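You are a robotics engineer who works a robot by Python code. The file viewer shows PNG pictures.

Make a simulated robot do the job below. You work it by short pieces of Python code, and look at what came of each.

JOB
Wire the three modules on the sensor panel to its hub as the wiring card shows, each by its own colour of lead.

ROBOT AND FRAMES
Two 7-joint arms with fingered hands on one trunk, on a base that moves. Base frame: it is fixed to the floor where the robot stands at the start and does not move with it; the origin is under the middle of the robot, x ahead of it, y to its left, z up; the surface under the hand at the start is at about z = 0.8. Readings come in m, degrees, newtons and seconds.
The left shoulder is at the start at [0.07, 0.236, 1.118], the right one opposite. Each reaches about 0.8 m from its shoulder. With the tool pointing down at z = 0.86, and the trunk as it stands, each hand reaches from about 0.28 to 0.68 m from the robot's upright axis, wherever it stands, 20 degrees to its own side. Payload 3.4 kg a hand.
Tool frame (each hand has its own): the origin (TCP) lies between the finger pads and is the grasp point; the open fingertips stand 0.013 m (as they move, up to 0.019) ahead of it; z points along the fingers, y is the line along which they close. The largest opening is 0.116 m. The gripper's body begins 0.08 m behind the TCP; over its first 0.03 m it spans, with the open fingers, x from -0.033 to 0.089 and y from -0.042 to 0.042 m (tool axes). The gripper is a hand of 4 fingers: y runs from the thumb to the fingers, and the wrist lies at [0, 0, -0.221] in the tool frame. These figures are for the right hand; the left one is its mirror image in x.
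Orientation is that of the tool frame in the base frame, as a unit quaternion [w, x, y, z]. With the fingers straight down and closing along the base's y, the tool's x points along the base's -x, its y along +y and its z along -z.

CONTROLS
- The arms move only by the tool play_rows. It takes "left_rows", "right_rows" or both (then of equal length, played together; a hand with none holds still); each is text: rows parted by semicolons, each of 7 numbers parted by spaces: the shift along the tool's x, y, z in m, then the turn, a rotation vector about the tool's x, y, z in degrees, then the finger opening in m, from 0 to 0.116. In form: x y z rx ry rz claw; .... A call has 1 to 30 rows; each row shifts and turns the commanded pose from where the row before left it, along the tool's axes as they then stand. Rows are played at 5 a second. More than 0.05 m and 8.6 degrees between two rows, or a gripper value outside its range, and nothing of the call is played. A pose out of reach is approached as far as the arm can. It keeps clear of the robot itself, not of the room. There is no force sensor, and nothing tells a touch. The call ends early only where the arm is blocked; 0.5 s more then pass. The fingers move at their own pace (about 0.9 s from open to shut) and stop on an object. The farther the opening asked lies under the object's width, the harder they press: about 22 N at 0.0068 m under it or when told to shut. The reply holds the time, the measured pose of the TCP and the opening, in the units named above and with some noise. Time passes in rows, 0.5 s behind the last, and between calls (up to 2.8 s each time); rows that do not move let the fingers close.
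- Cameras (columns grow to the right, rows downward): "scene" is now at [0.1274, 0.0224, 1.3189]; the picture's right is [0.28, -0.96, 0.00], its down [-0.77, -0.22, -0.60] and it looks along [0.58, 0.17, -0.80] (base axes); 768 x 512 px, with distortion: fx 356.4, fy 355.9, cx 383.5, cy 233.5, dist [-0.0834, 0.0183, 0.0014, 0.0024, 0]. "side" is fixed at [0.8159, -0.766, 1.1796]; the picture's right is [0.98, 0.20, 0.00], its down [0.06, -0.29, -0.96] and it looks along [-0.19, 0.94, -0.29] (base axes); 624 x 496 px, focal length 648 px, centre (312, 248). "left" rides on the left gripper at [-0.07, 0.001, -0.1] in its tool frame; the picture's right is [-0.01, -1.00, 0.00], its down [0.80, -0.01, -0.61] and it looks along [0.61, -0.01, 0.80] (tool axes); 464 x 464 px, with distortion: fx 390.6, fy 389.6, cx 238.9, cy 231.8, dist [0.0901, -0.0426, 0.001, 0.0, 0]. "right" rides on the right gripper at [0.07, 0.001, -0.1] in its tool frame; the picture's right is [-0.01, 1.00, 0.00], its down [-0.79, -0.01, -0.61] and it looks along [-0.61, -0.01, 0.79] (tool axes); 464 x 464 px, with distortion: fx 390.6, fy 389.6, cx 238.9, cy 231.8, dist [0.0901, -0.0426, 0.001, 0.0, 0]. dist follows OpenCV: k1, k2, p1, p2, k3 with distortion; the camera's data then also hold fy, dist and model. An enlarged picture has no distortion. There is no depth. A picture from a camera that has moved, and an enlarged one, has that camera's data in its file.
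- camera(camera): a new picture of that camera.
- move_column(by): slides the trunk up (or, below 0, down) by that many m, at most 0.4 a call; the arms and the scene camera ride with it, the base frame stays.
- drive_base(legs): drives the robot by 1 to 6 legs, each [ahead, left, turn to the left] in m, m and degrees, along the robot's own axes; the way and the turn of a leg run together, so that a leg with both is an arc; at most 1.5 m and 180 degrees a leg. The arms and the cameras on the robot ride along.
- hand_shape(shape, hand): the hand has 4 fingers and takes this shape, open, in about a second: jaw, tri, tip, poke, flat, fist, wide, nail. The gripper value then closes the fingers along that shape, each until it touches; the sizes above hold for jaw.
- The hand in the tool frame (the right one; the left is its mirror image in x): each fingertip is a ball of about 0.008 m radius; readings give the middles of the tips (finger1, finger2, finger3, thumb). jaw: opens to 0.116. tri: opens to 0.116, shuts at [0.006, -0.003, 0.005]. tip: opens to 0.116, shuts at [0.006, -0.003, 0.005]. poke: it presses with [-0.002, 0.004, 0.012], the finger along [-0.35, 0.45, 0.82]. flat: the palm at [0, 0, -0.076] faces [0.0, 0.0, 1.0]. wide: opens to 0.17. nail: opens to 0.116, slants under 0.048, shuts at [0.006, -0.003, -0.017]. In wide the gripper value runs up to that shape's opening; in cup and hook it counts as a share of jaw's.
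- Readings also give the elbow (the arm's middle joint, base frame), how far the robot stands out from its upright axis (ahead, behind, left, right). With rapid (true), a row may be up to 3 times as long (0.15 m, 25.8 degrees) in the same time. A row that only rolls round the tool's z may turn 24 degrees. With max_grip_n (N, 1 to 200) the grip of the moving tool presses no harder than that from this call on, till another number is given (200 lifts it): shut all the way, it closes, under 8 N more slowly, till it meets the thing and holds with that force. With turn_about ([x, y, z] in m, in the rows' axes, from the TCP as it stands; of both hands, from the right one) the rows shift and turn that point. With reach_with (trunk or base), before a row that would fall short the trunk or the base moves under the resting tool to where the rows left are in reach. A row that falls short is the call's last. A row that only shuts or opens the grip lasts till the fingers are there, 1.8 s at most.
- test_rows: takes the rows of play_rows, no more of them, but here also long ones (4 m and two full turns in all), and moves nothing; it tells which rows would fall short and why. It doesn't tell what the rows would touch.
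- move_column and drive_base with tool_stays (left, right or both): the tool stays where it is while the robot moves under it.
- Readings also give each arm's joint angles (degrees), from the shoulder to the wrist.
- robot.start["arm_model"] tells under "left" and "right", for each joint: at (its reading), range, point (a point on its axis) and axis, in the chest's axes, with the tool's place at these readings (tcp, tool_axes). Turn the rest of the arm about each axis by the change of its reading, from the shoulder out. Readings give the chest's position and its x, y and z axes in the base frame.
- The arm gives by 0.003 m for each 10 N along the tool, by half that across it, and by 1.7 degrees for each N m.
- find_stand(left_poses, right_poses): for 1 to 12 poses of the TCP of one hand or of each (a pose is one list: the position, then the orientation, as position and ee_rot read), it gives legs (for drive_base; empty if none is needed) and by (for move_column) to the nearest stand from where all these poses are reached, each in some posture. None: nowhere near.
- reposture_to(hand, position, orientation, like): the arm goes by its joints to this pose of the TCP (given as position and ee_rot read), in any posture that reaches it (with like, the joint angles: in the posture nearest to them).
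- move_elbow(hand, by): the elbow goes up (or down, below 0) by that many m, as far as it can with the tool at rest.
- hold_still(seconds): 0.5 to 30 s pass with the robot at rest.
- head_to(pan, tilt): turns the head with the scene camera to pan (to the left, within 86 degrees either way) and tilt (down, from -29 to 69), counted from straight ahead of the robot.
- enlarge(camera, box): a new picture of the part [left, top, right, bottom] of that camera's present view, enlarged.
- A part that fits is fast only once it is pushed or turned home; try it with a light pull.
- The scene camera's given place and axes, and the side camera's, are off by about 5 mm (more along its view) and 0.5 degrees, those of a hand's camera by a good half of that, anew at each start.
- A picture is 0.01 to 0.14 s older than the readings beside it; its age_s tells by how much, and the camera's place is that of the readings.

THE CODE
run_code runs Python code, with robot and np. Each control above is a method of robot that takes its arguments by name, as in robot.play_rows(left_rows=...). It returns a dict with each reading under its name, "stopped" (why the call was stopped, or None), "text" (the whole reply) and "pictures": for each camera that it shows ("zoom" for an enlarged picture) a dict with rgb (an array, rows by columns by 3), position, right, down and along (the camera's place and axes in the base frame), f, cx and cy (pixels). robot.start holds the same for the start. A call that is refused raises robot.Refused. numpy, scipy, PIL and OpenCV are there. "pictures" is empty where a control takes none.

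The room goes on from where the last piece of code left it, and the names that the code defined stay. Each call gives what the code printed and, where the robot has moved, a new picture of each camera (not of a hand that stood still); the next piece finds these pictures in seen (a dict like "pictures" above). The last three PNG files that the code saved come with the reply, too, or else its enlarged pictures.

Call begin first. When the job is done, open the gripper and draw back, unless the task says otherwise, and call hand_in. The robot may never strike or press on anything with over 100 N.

Request:
begin()

```text
The code runs in /workdir/runs/start0.
clock: 0.0
left_position: [0.5057, 0.2379, 1.0759]
left_ee_rot: [-0.001, 0.001, 1.0, -0.001]
left_gripper_width: 0.1159
left_shape: jaw
left_fingertips: [[-0.0179, 0.0666, 0.0051], [0.0189, 0.0661, 0.0056], [0.0192, -0.0656, 0.0044], [-0.019, -0.0649, 0.0051]]
left_joint angles: [100.6, 43.1, -72.5, 83.9, -84.4, 115.3, -46.7]
left_elbow: [0.2816, 0.403, 1.168]
right_position: [0.4112, 0.0023, 1.1575]
right_ee_rot: [-0.001, 0.0, 1.0, 0.001]
right_gripper_width: 0.116
right_shape: jaw
right_fingertips: [[0.0194, 0.0663, 0.0043], [-0.0192, 0.0656, 0.0058], [-0.0186, -0.0661, 0.0046], [0.0194, -0.0666, 0.0046]]
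right_joint angles: [115.0, 9.7, -72.7, 76.8, -68.8, 115.1, 165.7]
right_elbow: [0.3164, -0.2523, 1.2419]
trunk travel left (down, up): [-0.625, 0.315]
robot x, y, heading: [0.0028, -0.0006, 0.1]
stands out: [0.601, 0.263, 0.476, 0.325]
chest position: [0.0028, 0.0006, 1.119]
chest axes: [[1.0, 0.0, -0.0031], [0.0, 1.0, -0.0009], [0.0031, 0.0009, 1.0]]
head pan, tilt: [16.2, 52.9]
at 0 s; pictures: scene, right, left, side
```

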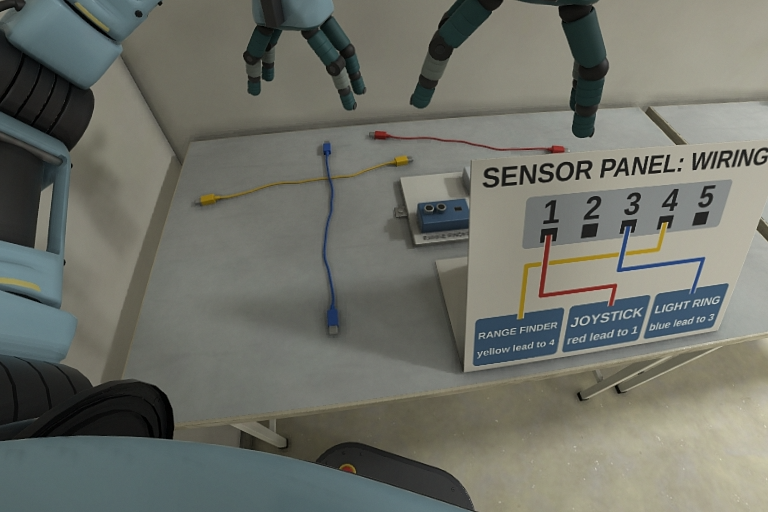

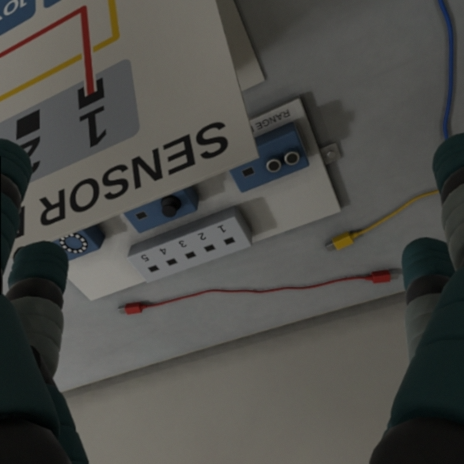

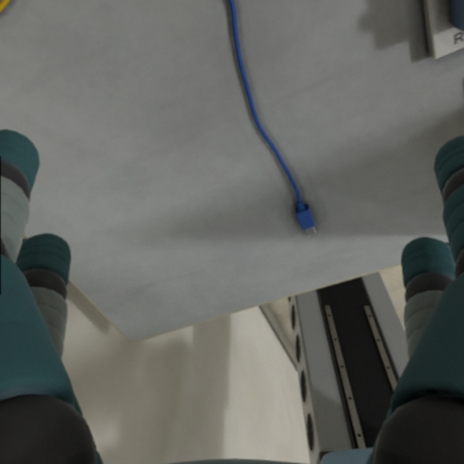

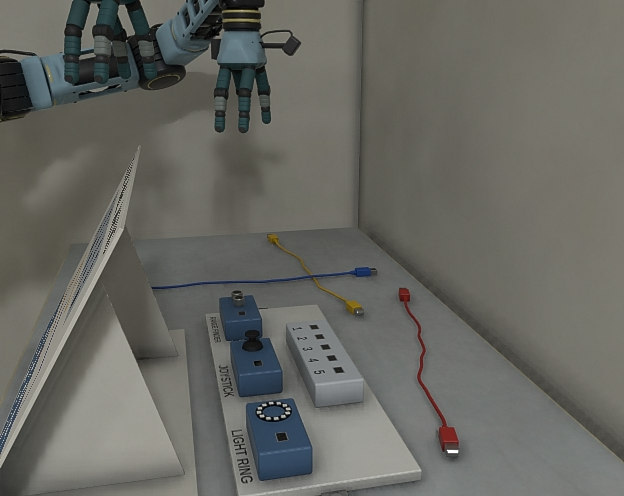

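```python
import pprint
print(robot.start.keys())
for k,p in robot.start['pictures'].items():
    print(k,{a:b for a,b in p.items() if a!='rgb'})
pprint.pprint(robot.start['arm_model'])
r=robot.enlarge(camera='scene',box=[450,130,768,380])
r=robot.enlarge(camera='side',box=[190,270,430,496])
r=robot.enlarge(camera='side',box=[400,400,500,480])
```

```text
dict_keys(['stopped', 'text', 'clock', 'left_position', 'left_ee_rot', 'left_gripper_width', 'left_shape', 'left_fingertips', 'left_joint angles', 'left_elbow', 'right_position', 'right_ee_rot', 'right_gripper_width', 'right_shape', 'right_fingertips', 'right_joint angles', 'right_elbow', 'trunk travel left (down, up)', 'robot x, y, heading', 'stands out', 'chest position', 'chest axes', 'head pan, tilt', 'pictures', 'arm_model'])
scene {'position': array([0.1274, 0.0224, 1.3189]), 'right': array([ 0.2783, -0.9605,  0.    ]), 'down': array([-0.7679, -0.2225, -0.6007]), 'along': array([ 0.577 ,  0.1671, -0.7995]), 'f': 356.4, 'cx': 383.5, 'cy': 233.5, 'fy': 355.9, 'dist': array([-0.0834,  0.0183,  0.0014,  0.0024,  0.    ]), 'model': 'radial', 'age_s': 0.038}
right {'position': array([0.3412, 0.0015, 1.2574]), 'right': array([0.0091, 1.    , 0.    ]), 'down': array([ 0.7951, -0.0072,  0.6063]), 'along': array([ 0.6063, -0.0056, -0.7952]), 'f': 390.6, 'cx': 238.9, 'cy': 231.8, 'fy': 389.6, 'dist': array([ 0.0901, -0.0426,  0.001 ,  0.    ,  0.    ]), 'model': 'radial', 'age_s': 0.026}
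left {'position': array([0.5746, 0.2386, 1.1739]), 'right': array([ 9.1e-03, -1.0e+00,  3.0e-04]), 'down': array([-0.7934, -0.0071,  0.6087]), 'along': array([-0.6086, -0.0057, -0.7934]), 'f': 390.6, 'cx': 238.9, 'cy': 231.8, 'fy': 389.6, 'dist': array([ 0.0901, -0.0426,  0.001 ,  0.    ,  0.    ]), 'model': 'radial', 'age_s': 0.044}
side {'position': array([ 0.8159, -0.766 ,  1.1796]), 'right': array([0.9794, 0.2019, 0.    ]), 'down': array([ 0.0592, -0.2871, -0.9561]), 'along': array([-0.1931,  0.9364, -0.2931]), 'f': 647.5, 'cx': 312.0, 'cy': 248.0, 'age_s': 0.064}
{'left': {'at': [100.6, 43.06, -72.47, 83.89, -84.4, 115.25, -46.69],
          'axis': [[0.0, -1.0, -0.0009],
                   [-0.187, -0.0009, 0.9824],
                   [-0.7178, -0.6826, -0.1372],
                   [0.3803, -0.2193, -0.8985],
                   [-0.6563, 0.6204, -0.4293],
                   [0.6856, 0.728, 0.0039],
                   [-0.0049, -0.0008, 1.0]],
          'point': [[0.0666, 0.1682, 0.0004],
                    [0.0666, 0.2351, 0.0005],
                    [0.1255, 0.2911, 0.0118],
                    [0.2796, 0.4018, 0.05],
                    [0.362, 0.3631, 0.0943],
                    [0.4975, 0.2351, 0.1829],
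                    [0.4978, 0.2351, 0.1279]],
          'range': [[-66.0, 170.0],
                    [-23.0, 147.0],
                    [-147.0, 147.0],
                    [2.0, 144.0],
                    [-164.0, 164.0],
                    [-115.0, 115.0],
                    [-172.0, 172.0]],
          'slides': [False, False, False, False, False, False, False],
          'tcp': [0.4986, 0.2353, -0.0385],
          'tool_axes': [[-1.0, -0.0005, -0.0049],
                        [-0.0005, 1.0, 0.0008],
                        [0.0049, 0.0008, -1.0]]},
 'right': {'at': [115.03, 9.74, -72.66, 76.81, -68.83, 115.09, 165.65],
           'axis': [[0.0, -1.0, -0.0009],
                    [0.4259, 0.0008, -0.9048],
                    [0.8917, -0.1695, 0.4196],
                    [-0.4522, -0.2945, 0.8419],
                    [0.2222, 0.877, 0.4261],
                    [-0.9688, 0.2478, -0.0048],
                    [0.0052, 0.001, -1.0]],
           'point': [[0.0666, -0.1702, 0.0001],
                     [0.0666, -0.2371, 0.0001],
                     [0.1397, -0.251, 0.0345],
                     [0.311, -0.2565, 0.1246],
                     [0.3574, -0.1822, 0.1755],
                     [0.4032, -0.0012, 0.2634],
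                     [0.4035, -0.0012, 0.2084]],
           'range': [[-66.0, 170.0],
                     [-23.0, 147.0],
                     [-147.0, 147.0],
                     [2.0, 144.0],
                     [-164.0, 164.0],
                     [-115.0, 115.0],
                     [-172.0, 172.0]],
           'slides': [False, False, False, False, False, False, False],
           'tcp': [0.4044, -0.001, 0.042],
           'tool_axes': [[-1.0, 0.0, -0.0052],
                         [0.0, 1.0, 0.001],
                         [0.0052, 0.001, -1.0]]}}
at 0 s; pictures: 002_zoom.png, 003_zoom.png, 004_zoom.png
```

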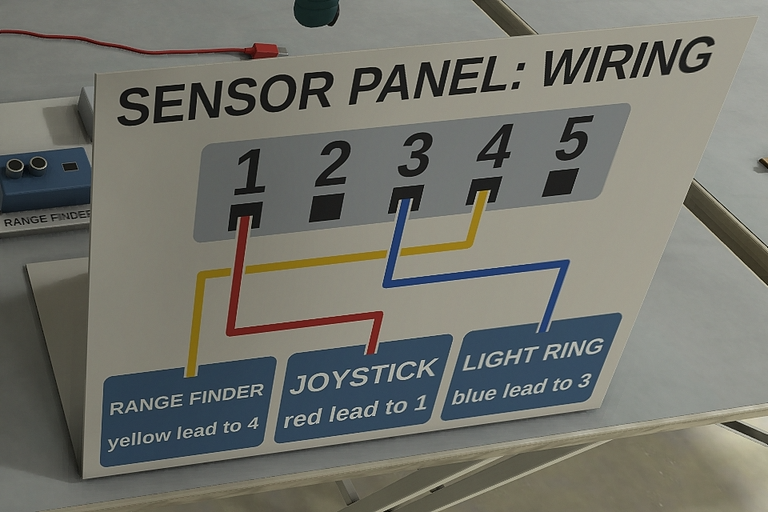

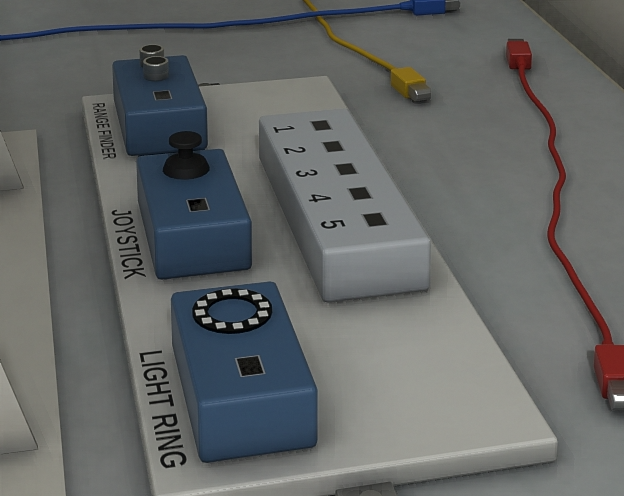

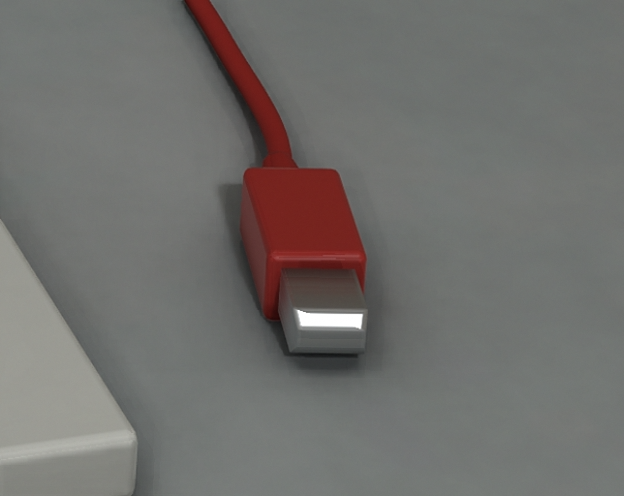

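```python
import numpy as np, cv2
from PIL import Image
from scipy.spatial.transform import Rotation as Rot
np.set_printoptions(precision=4,suppress=True,linewidth=160)
def ray(p,uv):
    f=p['f'];fy=p.get('fy',f)
    if p.get('dist') is not None and np.any(np.array(p['dist'])!=0):
        K=np.array([[f,0,p['cx']],[0,fy,p['cy']],[0,0,1.]])
        x,y=cv2.undistortPointsIter(np.array([[uv]],float),K,np.array(p['dist'],float),None,None,(3,50,1e-9))[0,0]
    else:
        x=(uv[0]-p['cx'])/f;y=(uv[1]-p['cy'])/fy
    d=x*np.array(p['right'])+y*np.array(p['down'])+np.array(p['along'])
    return np.array(p['position'],float),d/np.linalg.norm(d)
def onz(p,uv,z):
    o,d=ray(p,uv);return o+d*(z-o[2])/d[2]
def proj(p,X):
    X=np.atleast_2d(X)-np.array(p['position'])
    c=np.stack([X@p['right'],X@p['down'],X@p['along']],1)
    f=p['f'];fy=p.get('fy',f)
    K=np.array([[f,0,p['cx']],[0,fy,p['cy']],[0,0,1.]])
    d=np.array(p['dist'],float) if p.get('dist') is not None else np.zeros(5)
    return cv2.projectPoints(c,np.zeros(3),np.zeros(3),K,d)[0][:,0].squeeze()
def tri(*obs):
    A=np.zeros((3,3));b=np.zeros(3);R=[]
    for p,uv in obs:
        o,d=ray(p,uv);M=np.eye(3)-np.outer(d,d);A+=M;b+=M@o;R.append((o,M))
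    X=np.linalg.solve(A,b)
    return X,[round(float(np.linalg.norm(M@(X-o))),4) for o,M in R]
S0=robot.start['pictures']
print('red near',tri((S0['scene'],(557,149)),(S0['side'],(449,438)),(S0['right'],(133,308))))
print('red far',tri((S0['scene'],(380,134)),(S0['side'],(404,294)),(S0['right'],(381,276))))
print('yellow R',tri((S0['scene'],(401,160)),(S0['side'],(353,307)),(S0['right'],(343,241))))
print('yellow L',tri((S0['scene'],(208,199)),(S0['side'],(273,238))))
print('blue far',tri((S0['scene'],(327,150)),(S0['side'],(362,271))))
print('blue near',tri((S0['scene'],(333,318)),(S0['left'],(305,217))))
print('hub1',tri((S0['side'],(313.5,327)),(S0['right'],(229,241))))
print('hub5',tri((S0['side'],(334,370)),(S0['right'],(153,268))))
print('range',tri((S0['side'],(242,313.5)),(S0['right'],(248,172)),(S0['scene'],(457,210))))
print('joy',tri((S0['side'],(257.5,363)),(S0['right'],(141,215))))
print('card TL',tri((S0['side'],(139,148)),(S0['right'],(258,157)),(S0['scene'],(471,160))))
for uv in [(190,142),(640,107),(110,440),(465,372),(718,331),(436,260)]:
    print(uv,onz(S0['scene'],uv,0.8))
r=robot.head_to(pan=-35,tilt=45)
```

```text
red near (array([ 0.8385, -0.1803,  0.8064]), [0.0023, 0.0028, 0.0046])
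red far (array([0.7671, 0.2164, 0.8083]), [0.0005, 0.0048, 0.0043])
yellow R (array([0.6956, 0.1478, 0.8077]), [0.0004, 0.0057, 0.0056])
yellow L (array([0.4778, 0.4843, 0.808 ]), [0.0037, 0.0037])
blue far (array([0.6841, 0.3135, 0.8054]), [0.0008, 0.0008])
blue near (array([0.3179, 0.1595, 0.8097]), [0.0016, 0.0016])
hub1 (array([ 0.6673, -0.0169,  0.8428]), [0.0048, 0.0048])
hub5 (array([ 0.7136, -0.126 ,  0.8434]), [0.0059, 0.0059])
range (array([0.5628, 0.0103, 0.8397]), [0.0038, 0.0056, 0.0027])
joy (array([ 0.625 , -0.1285,  0.8423]), [0.0039, 0.0039])
card TL (array([0.4337, 0.0106, 1.0612]), [0.0066, 0.0048, 0.0028])
(190, 142) [0.6346 0.6445 0.8   ]
(640, 107) [ 1.097  -0.4051  0.8   ]
(110, 440) [0.0691 0.3869 0.8   ]
(465, 372) [ 0.2968 -0.0492  0.8   ]
(718, 331) [ 0.4639 -0.4342  0.8   ]
(436, 260) [0.4721 0.0279 0.8   ]
at 2 s; pictures: scene, side
```

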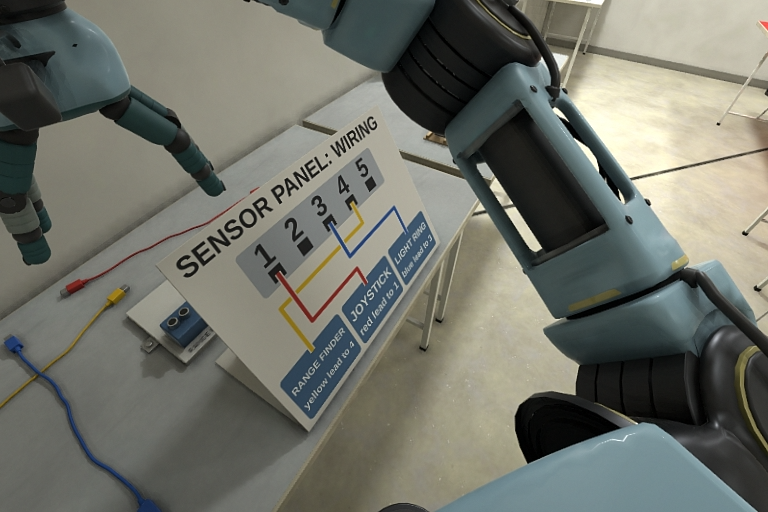

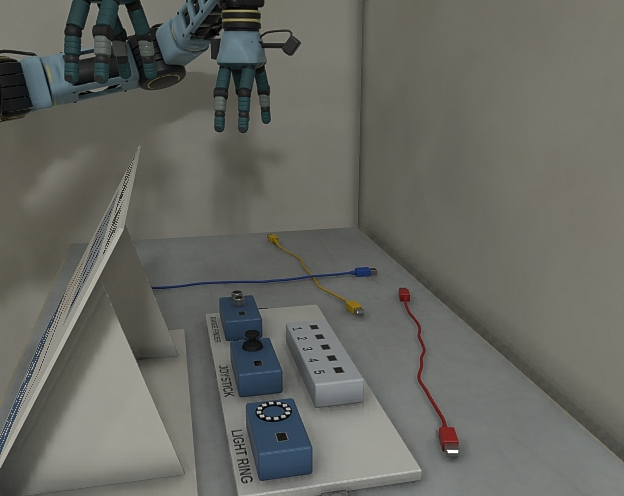

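```python
import time
r=robot.head_to(pan=20,tilt=45)
z1=robot.enlarge(camera='right',box=[125,200,255,290])
z2=robot.enlarge(camera='left',box=[265,180,345,260])
z3=robot.enlarge(camera='side',box=[240,390,344,474])
for z in (z1,z2,z3): print({a:b for a,b in z['pictures']['zoom'].items() if a!='rgb'})
```

```text
{'position': array([0.3416, 0.0012, 1.2576]), 'right': array([ 0.0091,  1.    , -0.0009]), 'down': array([ 0.7957, -0.0067,  0.6055]), 'along': array([ 0.6055, -0.0062, -0.7958]), 'f': 1402.4, 'cx': 406.0, 'cy': 184.7, 'age_s': 0.032}
{'position': array([0.5744, 0.2381, 1.1741]), 'right': array([ 0.0092, -1.    ,  0.0011]), 'down': array([-0.7928, -0.0066,  0.6095]), 'along': array([-0.6094, -0.0064, -0.7928]), 'f': 2262.4, 'cx': -148.9, 'cy': 300.4, 'age_s': 0.05}
{'position': array([ 0.8159, -0.766 ,  1.1796]), 'right': array([0.9794, 0.2019, 0.    ]), 'down': array([ 0.0592, -0.2871, -0.9561]), 'along': array([-0.1931,  0.9364, -0.2931]), 'f': 3823.0, 'cx': 430.1, 'cy': -838.5, 'age_s': 0.038}
at 3 s; pictures: scene, side, 008_zoom.png, 009_zoom.png, 010_zoom.png
```

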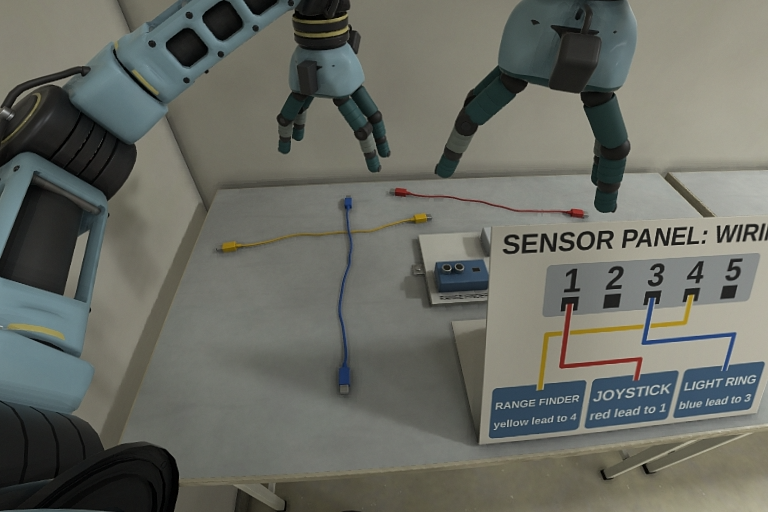

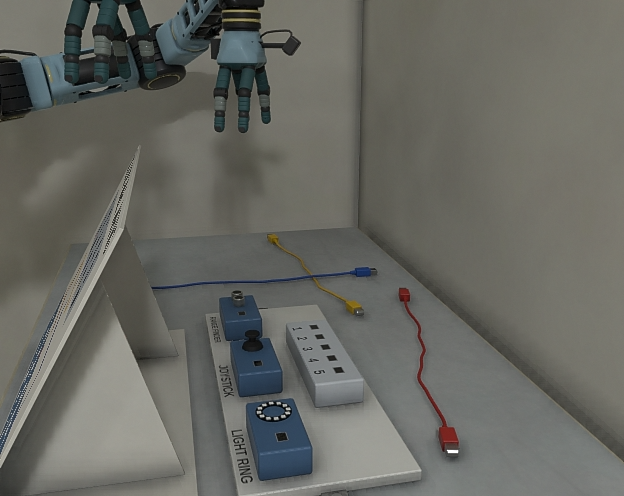

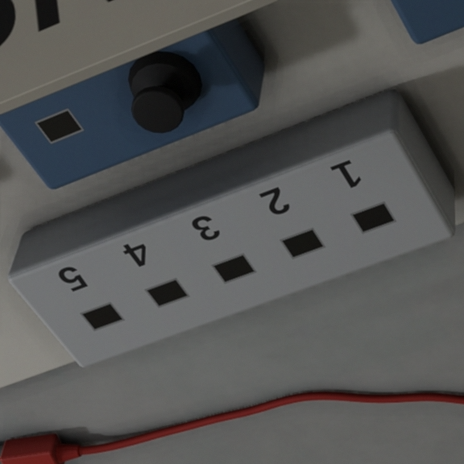

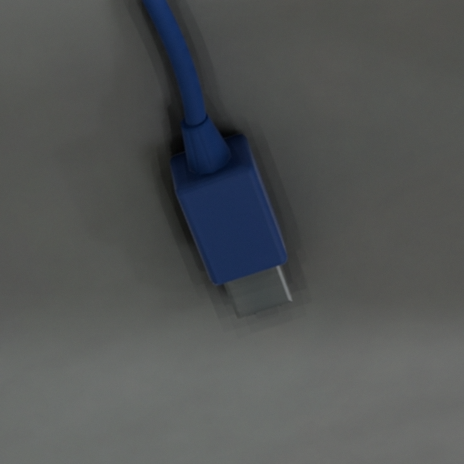

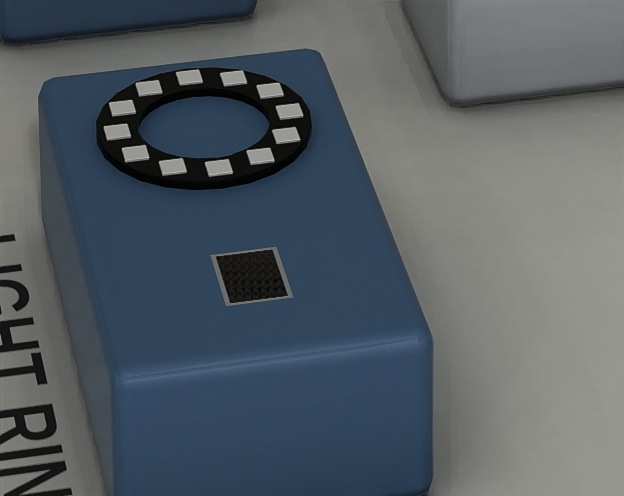

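```python
Z1=z1['pictures']['zoom'];Z2=z2['pictures']['zoom'];Z3=z3['pictures']['zoom']
c=np.array([onz(Z3,uv,0.84) for uv in [(211,254),(277,247),(293,297),(226,305)]]);print(c,np.linalg.norm(c-np.roll(c,1,0),axis=1))
c=np.array([onz(Z3,uv,0.84) for uv in [(215,257),(275,250),(289,295),(229,302)]]);print(c,np.linalg.norm(c-np.roll(c,1,0),axis=1))
c=np.array([onz(Z1,uv,0.84) for uv in [(353,214),(383,204),(394,221),(364,231)]]);print(c,np.linalg.norm(c-np.roll(c,1,0),axis=1))
c=np.array([onz(Z1,uv,0.84) for uv in [(373,218),(303,243),(235,268),(168,293),(102,317)]]);print(c,np.linalg.norm(np.diff(c,axis=0),axis=1),np.degrees(np.arctan2(*(c[-1]-c[0])[[1,0]])))
c=np.array([onz(Z2,uv,0.813) for uv in [(177,186),(253,166),(288,263),(215,285)]]);print(c,np.linalg.norm(c-np.roll(c,1,0),axis=1))
c=np.array([onz(Z2,uv,0.81) for uv in [(225,284),(281,268),(293,301),(238,318)]]);print(c,np.linalg.norm(c-np.roll(c,1,0),axis=1))
for sh in ['tip','tri','nail']:
    r=robot.hand_shape(shape=sh,hand='left')
    print(sh,r['left_gripper_width'],r['left_fingertips'])
    r=robot.play_rows(left_rows='0 0 0 0 0 0 0.018')
    print(sh,r['left_gripper_width'],r['left_fingertips'])
    a=robot.enlarge(camera='side',box=[190,20,310,140])['pictures']['zoom']['rgb']
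    b=robot.enlarge(camera='scene',box=[260,30,410,190])['pictures']['zoom']['rgb']
    c=robot.camera(camera='left')['pictures']['left']['rgb']
    ims=[cv2.resize(x,(int(x.shape[1]*464/x.shape[0]),464)) for x in (a,b,c)]
    Image.fromarray(np.hstack(ims)).save(f'shape_{sh}.png')
```

```text
[[ 0.6766 -0.2606  0.84  ]
 [ 0.6863 -0.2566  0.84  ]
 [ 0.6919 -0.2694  0.84  ]
 [ 0.6824 -0.2735  0.84  ]] [0.0141 0.0105 0.014  0.0104]
[[ 0.6774 -0.2613  0.84  ]
 [ 0.6862 -0.2575  0.84  ]
 [ 0.6912 -0.269   0.84  ]
 [ 0.6826 -0.2727  0.84  ]] [0.0125 0.0095 0.0125 0.0093]
[[ 0.6732 -0.0223  0.84  ]
 [ 0.6684 -0.0108  0.84  ]
 [ 0.6767 -0.0068  0.84  ]
 [ 0.6815 -0.0184  0.84  ]] [0.0093 0.0124 0.0092 0.0125]
[[ 0.6752 -0.0148  0.84  ]
 [ 0.6873 -0.0421  0.84  ]
 [ 0.6998 -0.0695  0.84  ]
 [ 0.7126 -0.0972  0.84  ]
 [ 0.7253 -0.1252  0.84  ]] [0.0299 0.0301 0.0306 0.0308] -65.58090628603605
[[0.3253 0.1723 0.813 ]
 [0.3301 0.1581 0.813 ]
 [0.3069 0.1484 0.813 ]
 [0.3013 0.1623 0.813 ]] [0.026  0.015  0.0251 0.015 ]
[[0.2993 0.1597 0.81  ]
 [0.3035 0.1489 0.81  ]
 [0.2951 0.1454 0.81  ]
 [0.2907 0.1561 0.81  ]] [0.0094 0.0116 0.009  0.0116]
tip 0.1159 [[-0.0179, 0.0666, 0.0051], [0.0189, 0.0661, 0.0056], [0.0192, -0.0656, 0.0044], [-0.019, -0.0649, 0.0051]]
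tip 0.0173 [[-0.0198, 0.0173, 0.0034], [0.0185, 0.0179, 0.0041], [0.0196, -0.0172, 0.0045], [-0.0187, -0.0172, 0.0051]]
tri 0.1149 [[-0.0192, 0.0646, 0.0052], [0.019, 0.064, 0.0041], [0.0184, -0.065, 0.0053], [-0.0185, -0.064, 0.0061]]
tri 0.0172 [[-0.0191, 0.0168, 0.0041], [0.0183, 0.016, 0.0037], [0.0193, -0.0156, 0.0043], [-0.0186, -0.0157, 0.005]]
nail 0.1152 [[-0.0188, 0.0658, 0.0054], [0.0186, 0.0639, 0.0049], [0.0192, -0.065, 0.0055], [-0.019, -0.0646, 0.0045]]
nail 0.0185 [[-0.0186, 0.0175, -0.0177], [0.0193, 0.0159, -0.0179], [0.0192, -0.0169, -0.0186], [-0.0187, -0.0175, -0.0172]]
at 13 s; pictures: scene, left, side, shape_tip.png, shape_tri.png, shape_nail.png
```

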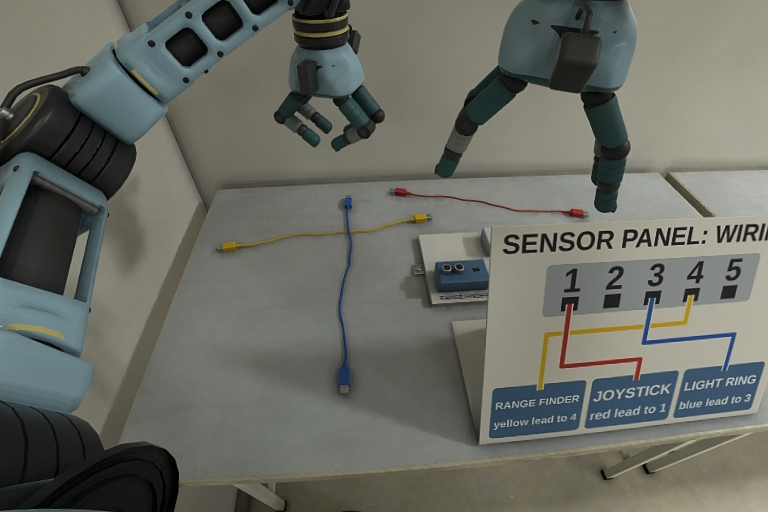

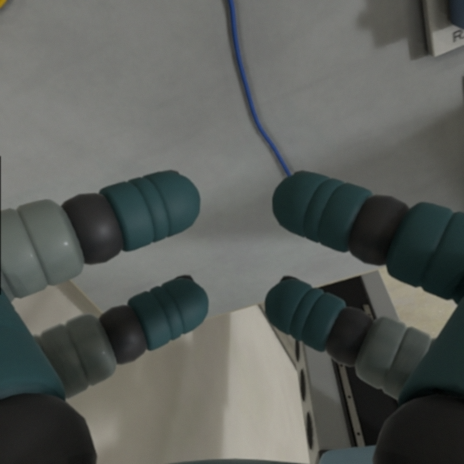

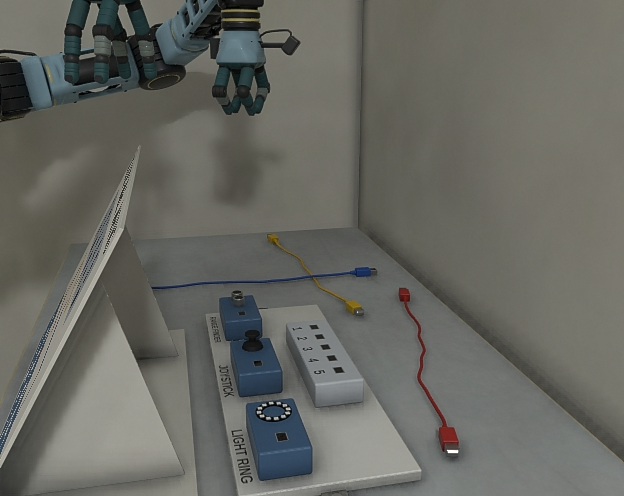

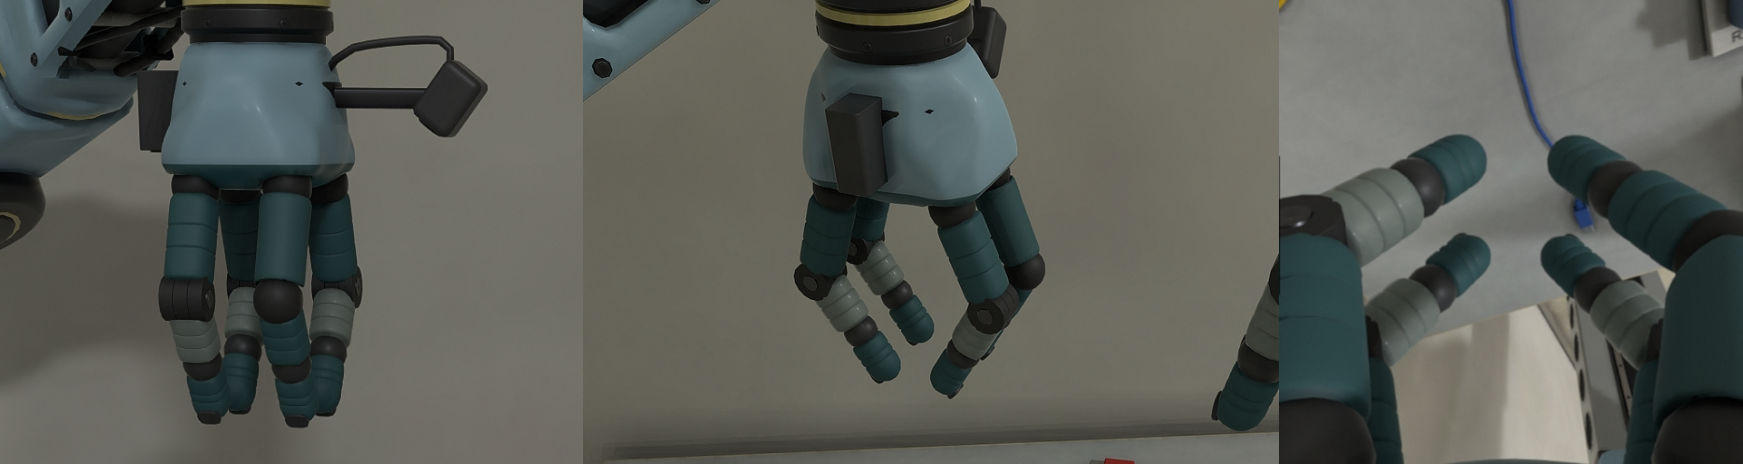

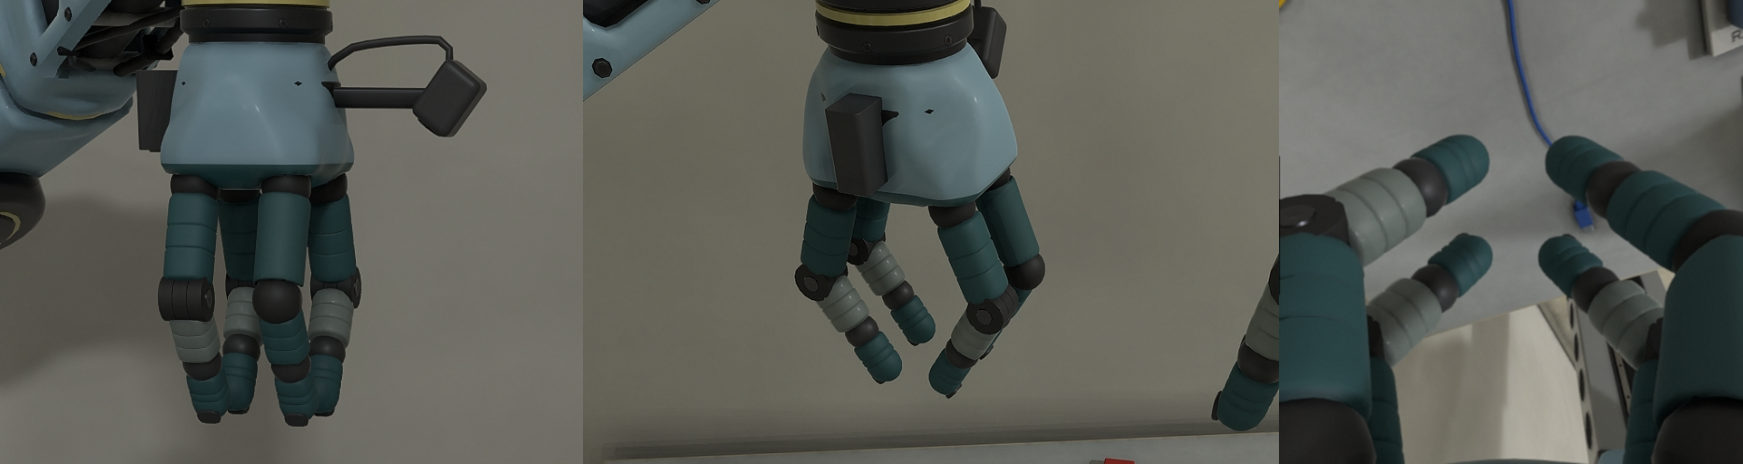

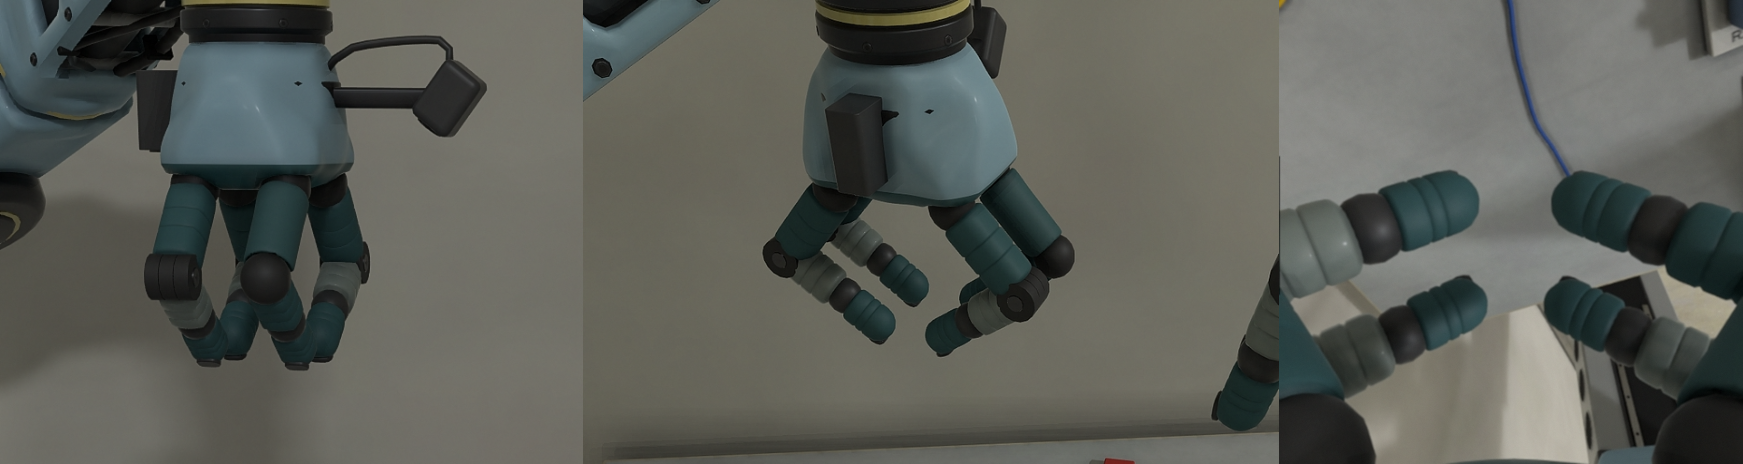

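```python
ang=np.radians(24.4)
Vv=np.array([np.cos(ang),np.sin(ang),0]);Uu=np.array([np.sin(ang),-np.cos(ang),0]);Zz=np.array([0,0,1.])
TB=np.stack([Uu,Vv,Zz],1)   # table->base
def T(p): return np.asarray(p)@TB
def B(*p):
    p=np.array(p if len(p)==3 else p[0],float); return p@TB.T
r=robot.hand_shape(shape='jaw',hand='left')
r=robot.head_to(pan=45,tilt=62); pa=r['pictures']['scene']
r=robot.head_to(pan=-25,tilt=69); pb=r['pictures']['scene']
Image.fromarray(pa['rgb']).save('a.png')
print('table corner',T(onz(S0['left'],(133,340),0.8)),T(onz(S0['left'],(400,265),0.8)))
print('far corner',T(onz(S0['scene'],(190,142),0.8)),T(onz(S0['side'],(357,228),0.8)),T(onz(S0['side'],(624,470),0.8)))
print('baseboard',T(onz(S0['scene'],(180,170),0.0)),T(onz(S0['scene'],(122,380),0.0)))
print('wall corner',T(tri((S0['scene'],(122,58)),(S0['side'],(361,120)))[0]))
for uv in [(122,58),(150,108),(180,160)]:
    o,d=ray(S0['scene'],uv);o2,d2=ray(S0['side'],(361,120))
    s=np.linalg.solve(np.stack([d[:2],-d2[:2]],1),o2[:2]-o[:2]);print(T(o+s[0]*d))
print('foot',T(onz(S0['scene'],(283,445),0)),T(onz(S0['scene'],(583,398),0)),T(onz(S0['scene'],(620,390),0)))
for uv in [(295,300),(380,275),(310,460),(400,400)]:
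    o,d=ray(S0['left'],uv);print(uv,[o+d*(x-o[0])/d[0] for x in (0.05,-0.05,-0.15)])
```

```text
Traceback (most recent call last):
  File "code5", line 9, in <module>
    r=robot.head_to(pan=45,tilt=62); pa=r['pictures']['scene']
                                        ~~~~~~~~~~~~~^^^^^^^^^
KeyError: 'scene'
at 15 s; pictures: scene, left, side
```

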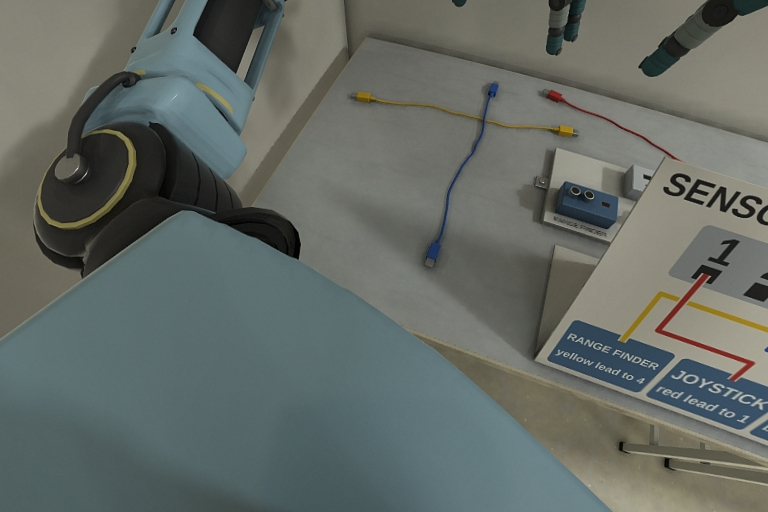

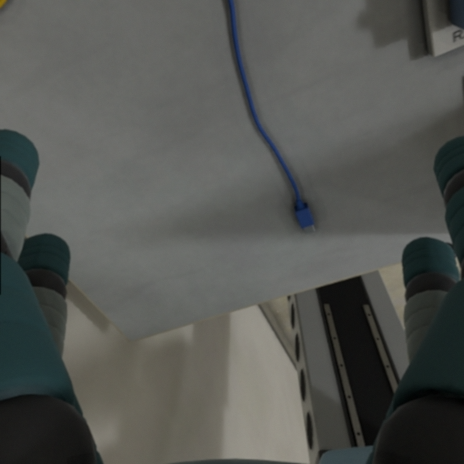

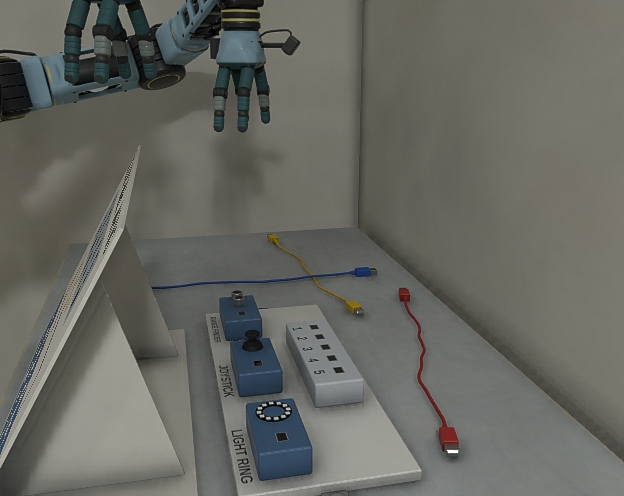

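```python
pa=seen['scene']
def cam(c): return robot.camera(camera=c)['pictures'][c]
def zoom(c,box): return robot.enlarge(camera=c,box=[int(round(b)) for b in box])['pictures']['zoom']
r=robot.head_to(pan=-10,tilt=65)
print('table corner',T(onz(S0['left'],(133,340),0.8)),T(onz(S0['left'],(400,265),0.8)))
print('far corner',T(onz(S0['scene'],(190,142),0.8)),T(onz(S0['side'],(357,228),0.8)),T(onz(S0['side'],(624,470),0.8)))
print('baseboard',T(onz(S0['scene'],(180,170),0.0)),T(onz(S0['scene'],(122,380),0.0)))
for pp,uv in [(S0['scene'],(122,58)),(S0['scene'],(150,108)),(S0['scene'],(180,160)),(pa,(347,30))]:
    o,d=ray(pp,uv);o2,d2=ray(S0['side'],(361,120))
    s=np.linalg.solve(np.stack([d[:2],-d2[:2]],1),o2[:2]-o[:2]);print(T(o+s[0]*d))
print('foot',T(onz(S0['scene'],(283,445),0)),T(onz(S0['scene'],(583,398),0)),T(onz(S0['scene'],(620,390),0)))
for uv in [(295,300),(380,275),(310,460),(400,400)]:
    o,d=ray(S0['left'],uv);print(uv,[o+d*(x-o[0])/d[0] for x in (0.05,-0.05,-0.15)])
for uv in [(345,443),(450,472),(318,462)]: print([onz(S0['scene'],uv,z) for z in (0.15,0.25)])
```

```text
table corner [-0.3254  0.2358  0.8   ] [0.0698 0.2279 0.8   ]
far corner [-0.3247  0.8442  0.8   ] [-0.2991  0.8309  0.8   ] [0.5895 0.8293 0.8   ]
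baseboard [-0.8831  1.7071  0.    ] [-0.8828  0.5749  0.    ]
[-0.3803  0.8596  1.0047]
[-0.38    0.8595  0.8904]
[-0.3783  0.859   0.7391]
[-0.3799  0.8595  0.7945]
foot [-0.2775  0.2946  0.    ] [0.7664 0.2856 0.    ] [0.9141 0.2872 0.    ]
(295, 300) [array([0.05  , 0.1331, 0.6902]), array([-0.05 ,  0.113,  0.598]), array([-0.15  ,  0.0929,  0.5058])]
(380, 275) [array([ 0.05  , -0.0369,  0.6232]), array([-0.05  , -0.0894,  0.5182]), array([-0.15  , -0.1419,  0.4132])]
(310, 460) [array([0.05  , 0.146 , 0.9526]), array([-0.05  ,  0.1284,  0.9104]), array([-0.15  ,  0.1107,  0.8682])]
(400, 400) [array([0.05  , 0.0091, 0.8734]), array([-0.05  , -0.0346,  0.8162]), array([-0.15  , -0.0784,  0.7589])]
[array([0.2091, 0.1632, 0.15  ]), array([0.2021, 0.1512, 0.25  ])]
[array([ 0.2211, -0.1428,  0.15  ]), array([ 0.2131, -0.1286,  0.25  ])]
[array([0.1405, 0.2206, 0.15  ]), array([0.1394, 0.2037, 0.25  ])]
at 17 s; pictures: scene, side
```

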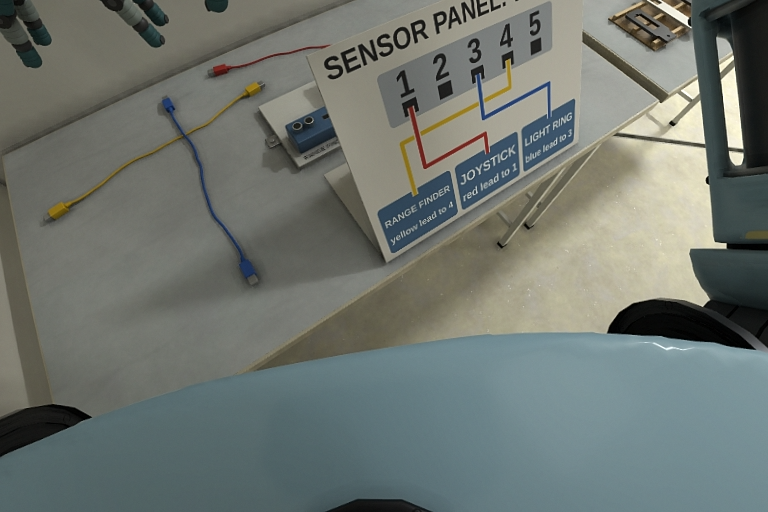

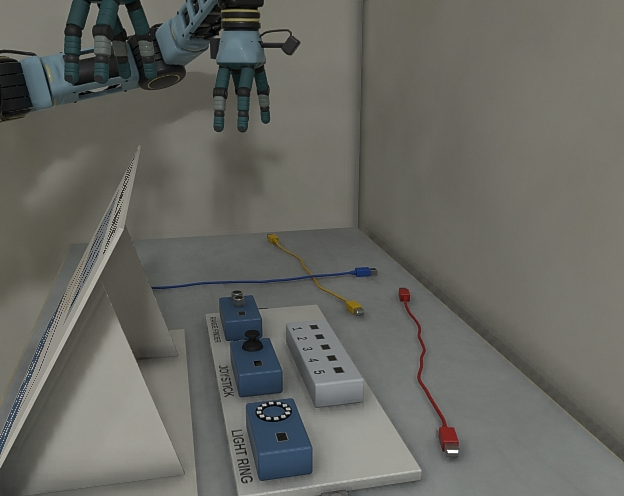

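```python
ST={}
def upd(r):
    for k,v in r.items():
        if k not in('pictures','text'): ST[k]=v
    return r
def q2R(q): return Rot.from_quat([q[1],q[2],q[3],q[0]]).as_matrix()
def R2q(R):
    q=Rot.from_matrix(R).as_quat();return [float(q[3]),float(q[0]),float(q[1]),float(q[2])]
rr=robot.camera(camera='side');print(rr.keys());print(rr['text'])
r=upd(robot.move_column(by=0.18));print(r['text'])
def pose(h): return np.array(ST[h+'_position']),q2R(ST[h+'_ee_rot'])
GR={'left':0.116,'right':0.116}
def mkrows(p0,R0,p1,R1,g,step=0.03,astep=6,n=None):
    rv=Rot.from_matrix(R0.T@R1).as_rotvec()
    if n is None: n=max(1,int(np.ceil(np.linalg.norm(p1-p0)/step)),int(np.ceil(np.degrees(np.linalg.norm(rv))/astep)))
    rows=[];R=R0.copy();dR=Rot.from_rotvec(rv/n).as_matrix()
    for i in range(n):
        d=R.T@((p1-p0)/n);rows.append(list(d)+list(np.degrees(rv/n))+[g]);R=R@dR
    return rows
def txt(rows): return '; '.join(' '.join(f'{x:.5f}' for x in r) for r in rows)
def play(h,rows,**kw):
    for i in range(0,len(rows),30):
        r=upd(robot.play_rows(**{h+'_rows':txt(rows[i:i+30])},**kw))
        if r['stopped']: print('STOPPED',r['stopped']);break
    return r
def move(h,p1,R1=None,step=0.03,astep=6,**kw):
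    p0,R0=pose(h)
    if R1 is None:R1=R0
    r=play(h,mkrows(p0,R0,np.array(p1,float),R1,GR[h],step,astep),**kw)
    p,R=pose(h)
    print(h,'at',T(p),'err mm',np.round((T(p)-T(p1))*1000,1),'deg',np.round(np.degrees(Rot.from_matrix(R1.T@R).magnitude()),2),'q',ST[h+'_joint angles'],'elbow',T(ST[h+'_elbow']).round(3))
    return r
p,R=pose('left')
R1=Rot.from_euler('y',25,degrees=True).as_matrix()@R
print(robot.test_rows(left_rows=txt(mkrows(p,R,p+[-0.08,-0.05,-0.1],R1,0.116)))['text'])
```

```text
dict_keys(['stopped', 'text', 'taken', 'pictures'])
taken
clock: 19.8
left_position: [0.5039, 0.2385, 1.2567]
left_ee_rot: [-0.001, 0.001, 1.0, -0.001]
left_gripper_width: 0.1147
left_shape: jaw
left_fingertips: [[-0.0192, 0.0654, 0.0052], [0.0192, 0.0662, 0.0048], [0.0196, -0.0656, 0.0049], [-0.0189, -0.0652, 0.0038]]
left_joint angles: [100.9, 43.1, -72.5, 84.0, -84.0, 115.4, -46.4]
left_elbow: [0.2844, 0.4028, 1.3458]
right_position: [0.4114, 0.0005, 1.3356]
right_ee_rot: [-0.001, 0.0, 1.0, 0.0]
right_gripper_width: 0.116
right_shape: jaw
right_fingertips: [[0.0194, 0.0663, 0.0043], [-0.0192, 0.0656, 0.0058], [-0.0186, -0.0661, 0.0046], [0.0194, -0.0666, 0.0046]]
right_joint angles: [115.3, 9.6, -72.8, 76.5, -68.6, 115.2, 165.5]
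right_elbow: [0.314, -0.2563, 1.4205]
trunk travel left (down, up): [-0.805, 0.135]
robot x, y, heading: [0.0028, -0.0006, 0.1]
stands out: [0.6, 0.263, 0.477, 0.324]
chest position: [0.0049, 0.0013, 1.2955]
chest axes: [[1.0, 0.0, -0.0031], [0.0, 1.0, -0.0009], [0.0031, 0.0009, 1.0]]
head pan, tilt: [-10.1, 64.9]
every row is in reach
left fingertips at the last pose, as now bent (base frame): [[0.439, 0.252, 1.144], [0.405, 0.252, 1.16], [0.405, 0.12, 1.16], [0.44, 0.12, 1.145]]
at 20 s; pictures: scene, right, left, side
```

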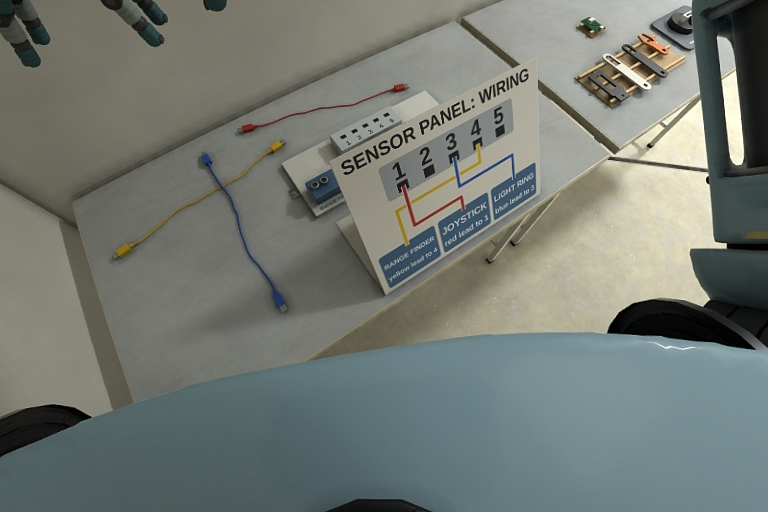

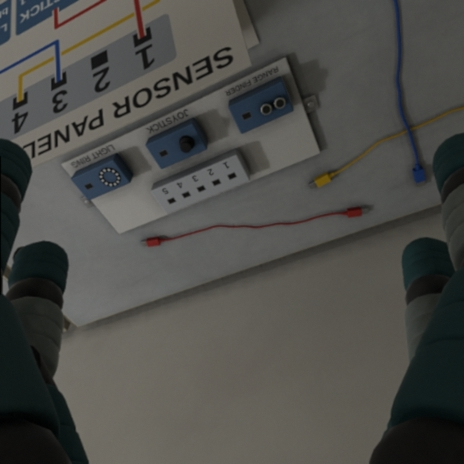

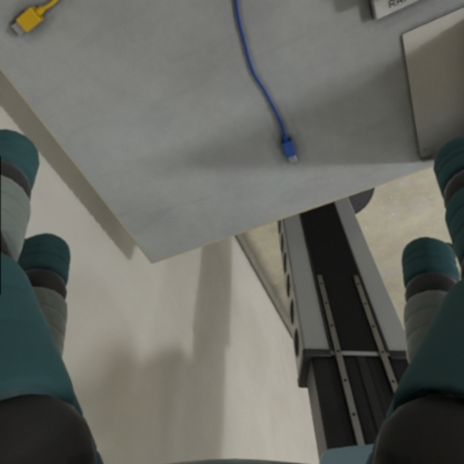

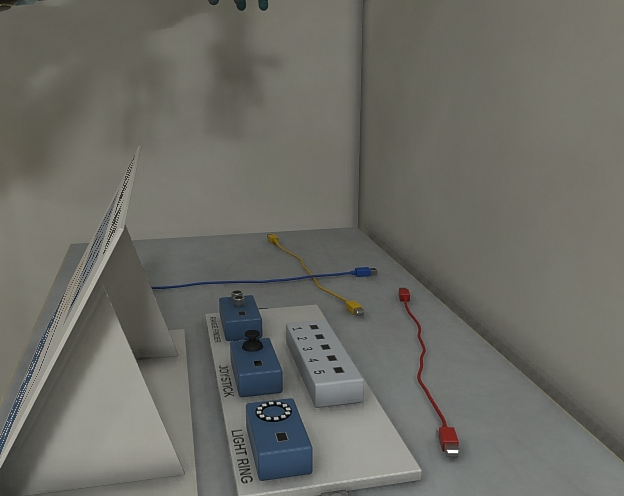

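```python
pl0=seen['left']
r=move('left',p+[-0.08,-0.02,-0.1],R1)
```

```text
left at [-0.0232  0.4757  1.157 ] err mm [ 0.7 -0.6  0.3] deg 0.27 q [103.5, 45.1, -98.2, 90.5, -62.3, 108.9, -41.8] elbow [-0.26   0.423  1.349]
at 21 s; pictures: scene, left, side
```

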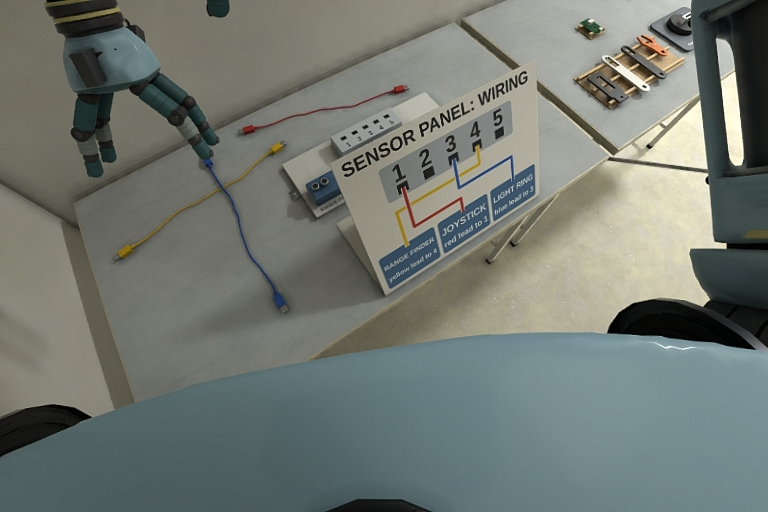

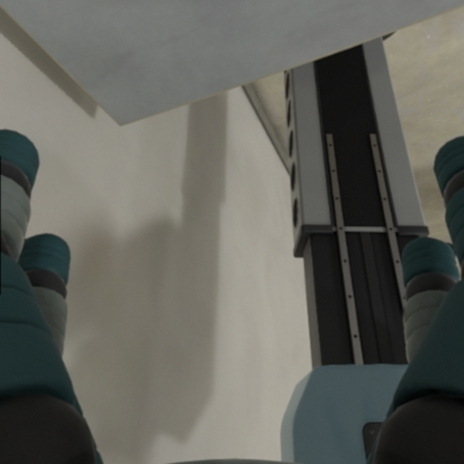

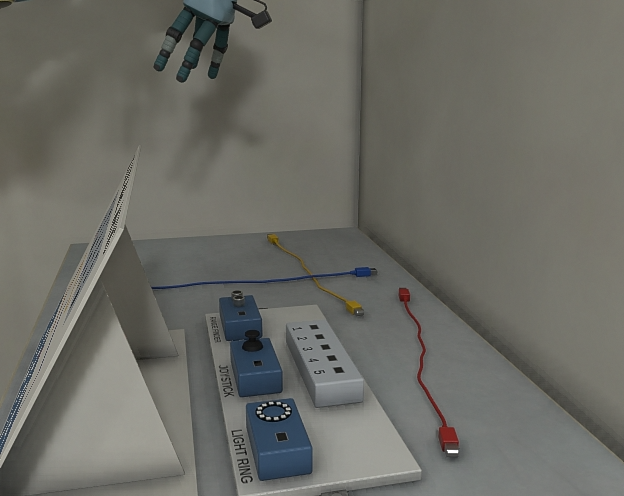

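```python
pl1=seen['left']
print('col rail L top',tri((pl0,(321,276)),(pl1,(329,135))))
print('col rail R top',tri((pl0,(356,276)),(pl1,(372,134))))
print('col step',tri((pl0,(305,350)),(pl1,(302,227))))
print('chest',tri((pl0,(326,449)),(pl1,(314,366))))
o,d=ray(pl1,(375,365));print([o+d*(x-o[0])/d[0] for x in (0.15,0.05,-0.05)])
o,d=ray(pl1,(368,424));print([o+d*(x-o[0])/d[0] for x in (0.15,0.05,-0.05)])
print('wall floor',T(onz(pl1,(245,90),0)),T(onz(pl1,(288,180),0)))
AM=robot.start['arm_model']
def fk(h,q):
    m=AM[h];R=np.eye(3);t=np.zeros(3);pts=[];axs=[]
    for i in range(7):
        a=R@np.array(m['axis'][i]);a/=np.linalg.norm(a);p=R@np.array(m['point'][i])+t
        pts.append(p);axs.append(a)
        Ri=Rot.from_rotvec(a*np.radians(q[i]-m['at'][i])).as_matrix()
        R=Ri@R;t=Ri@(t-p)+p
    return R@np.array(m['tcp'])+t,R@np.array(m['tool_axes']).T,np.array(pts),np.array(axs)
for h in('left','right'):
    C=np.array(ST['chest axes']).T;c=np.array(ST['chest position'])
    p,R,pts,_=fk(h,ST[h+'_joint angles']);print(C@p+c,pose(h)[0],np.degrees(Rot.from_matrix((C@R).T@pose(h)[1]).magnitude()))
    print(np.linalg.norm(pts[3]-pts[1]),np.linalg.norm(pts[5]-pts[3]))
    for e in (2,10,30): 
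        q=list(ST[h+'_joint angles']);q[3]=e;pts=fk(h,q)[2];print(e,np.linalg.norm(pts[5]-pts[1]))
```

```text
col rail L top (array([-0.0549,  0.0416,  0.7006]), [0.0024, 0.0024])
col rail R top (array([-0.0669, -0.0447,  0.6871]), [0.0015, 0.0015])
col step (array([-0.0448,  0.1084,  0.908 ]), [0.0022, 0.0022])
chest (array([0.1227, 0.139 , 1.1537]), [0.0025, 0.0025])
[array([0.15  , 0.0909, 1.1556]), array([0.05  , 0.0571, 1.1398]), array([-0.05  ,  0.0234,  1.1239])]
[array([0.15  , 0.1049, 1.2036]), array([0.05  , 0.0749, 1.2003]), array([-0.05  ,  0.0449,  1.1971])]
wall floor [-0.4215 -0.4624  0.    ] [-0.4503 -1.1186  0.    ]
[0.4194 0.2162 1.1584] [0.4236 0.2176 1.157 ] 0.2362985649462262
0.2749674938968161 0.3048462129431328
2 0.5778766708431291
10 0.5797716532685805
30 0.5721980818722946
[ 0.4073 -0.0006  1.339 ] [0.4112 0.0001 1.3359] 0.23538945148800067
0.27496903331011063 0.30486779063470504
2 0.577898995619953
10 0.5797946655087387
30 0.5722223590730001
at 21 s; pictures: none, as the robot has not moved
```

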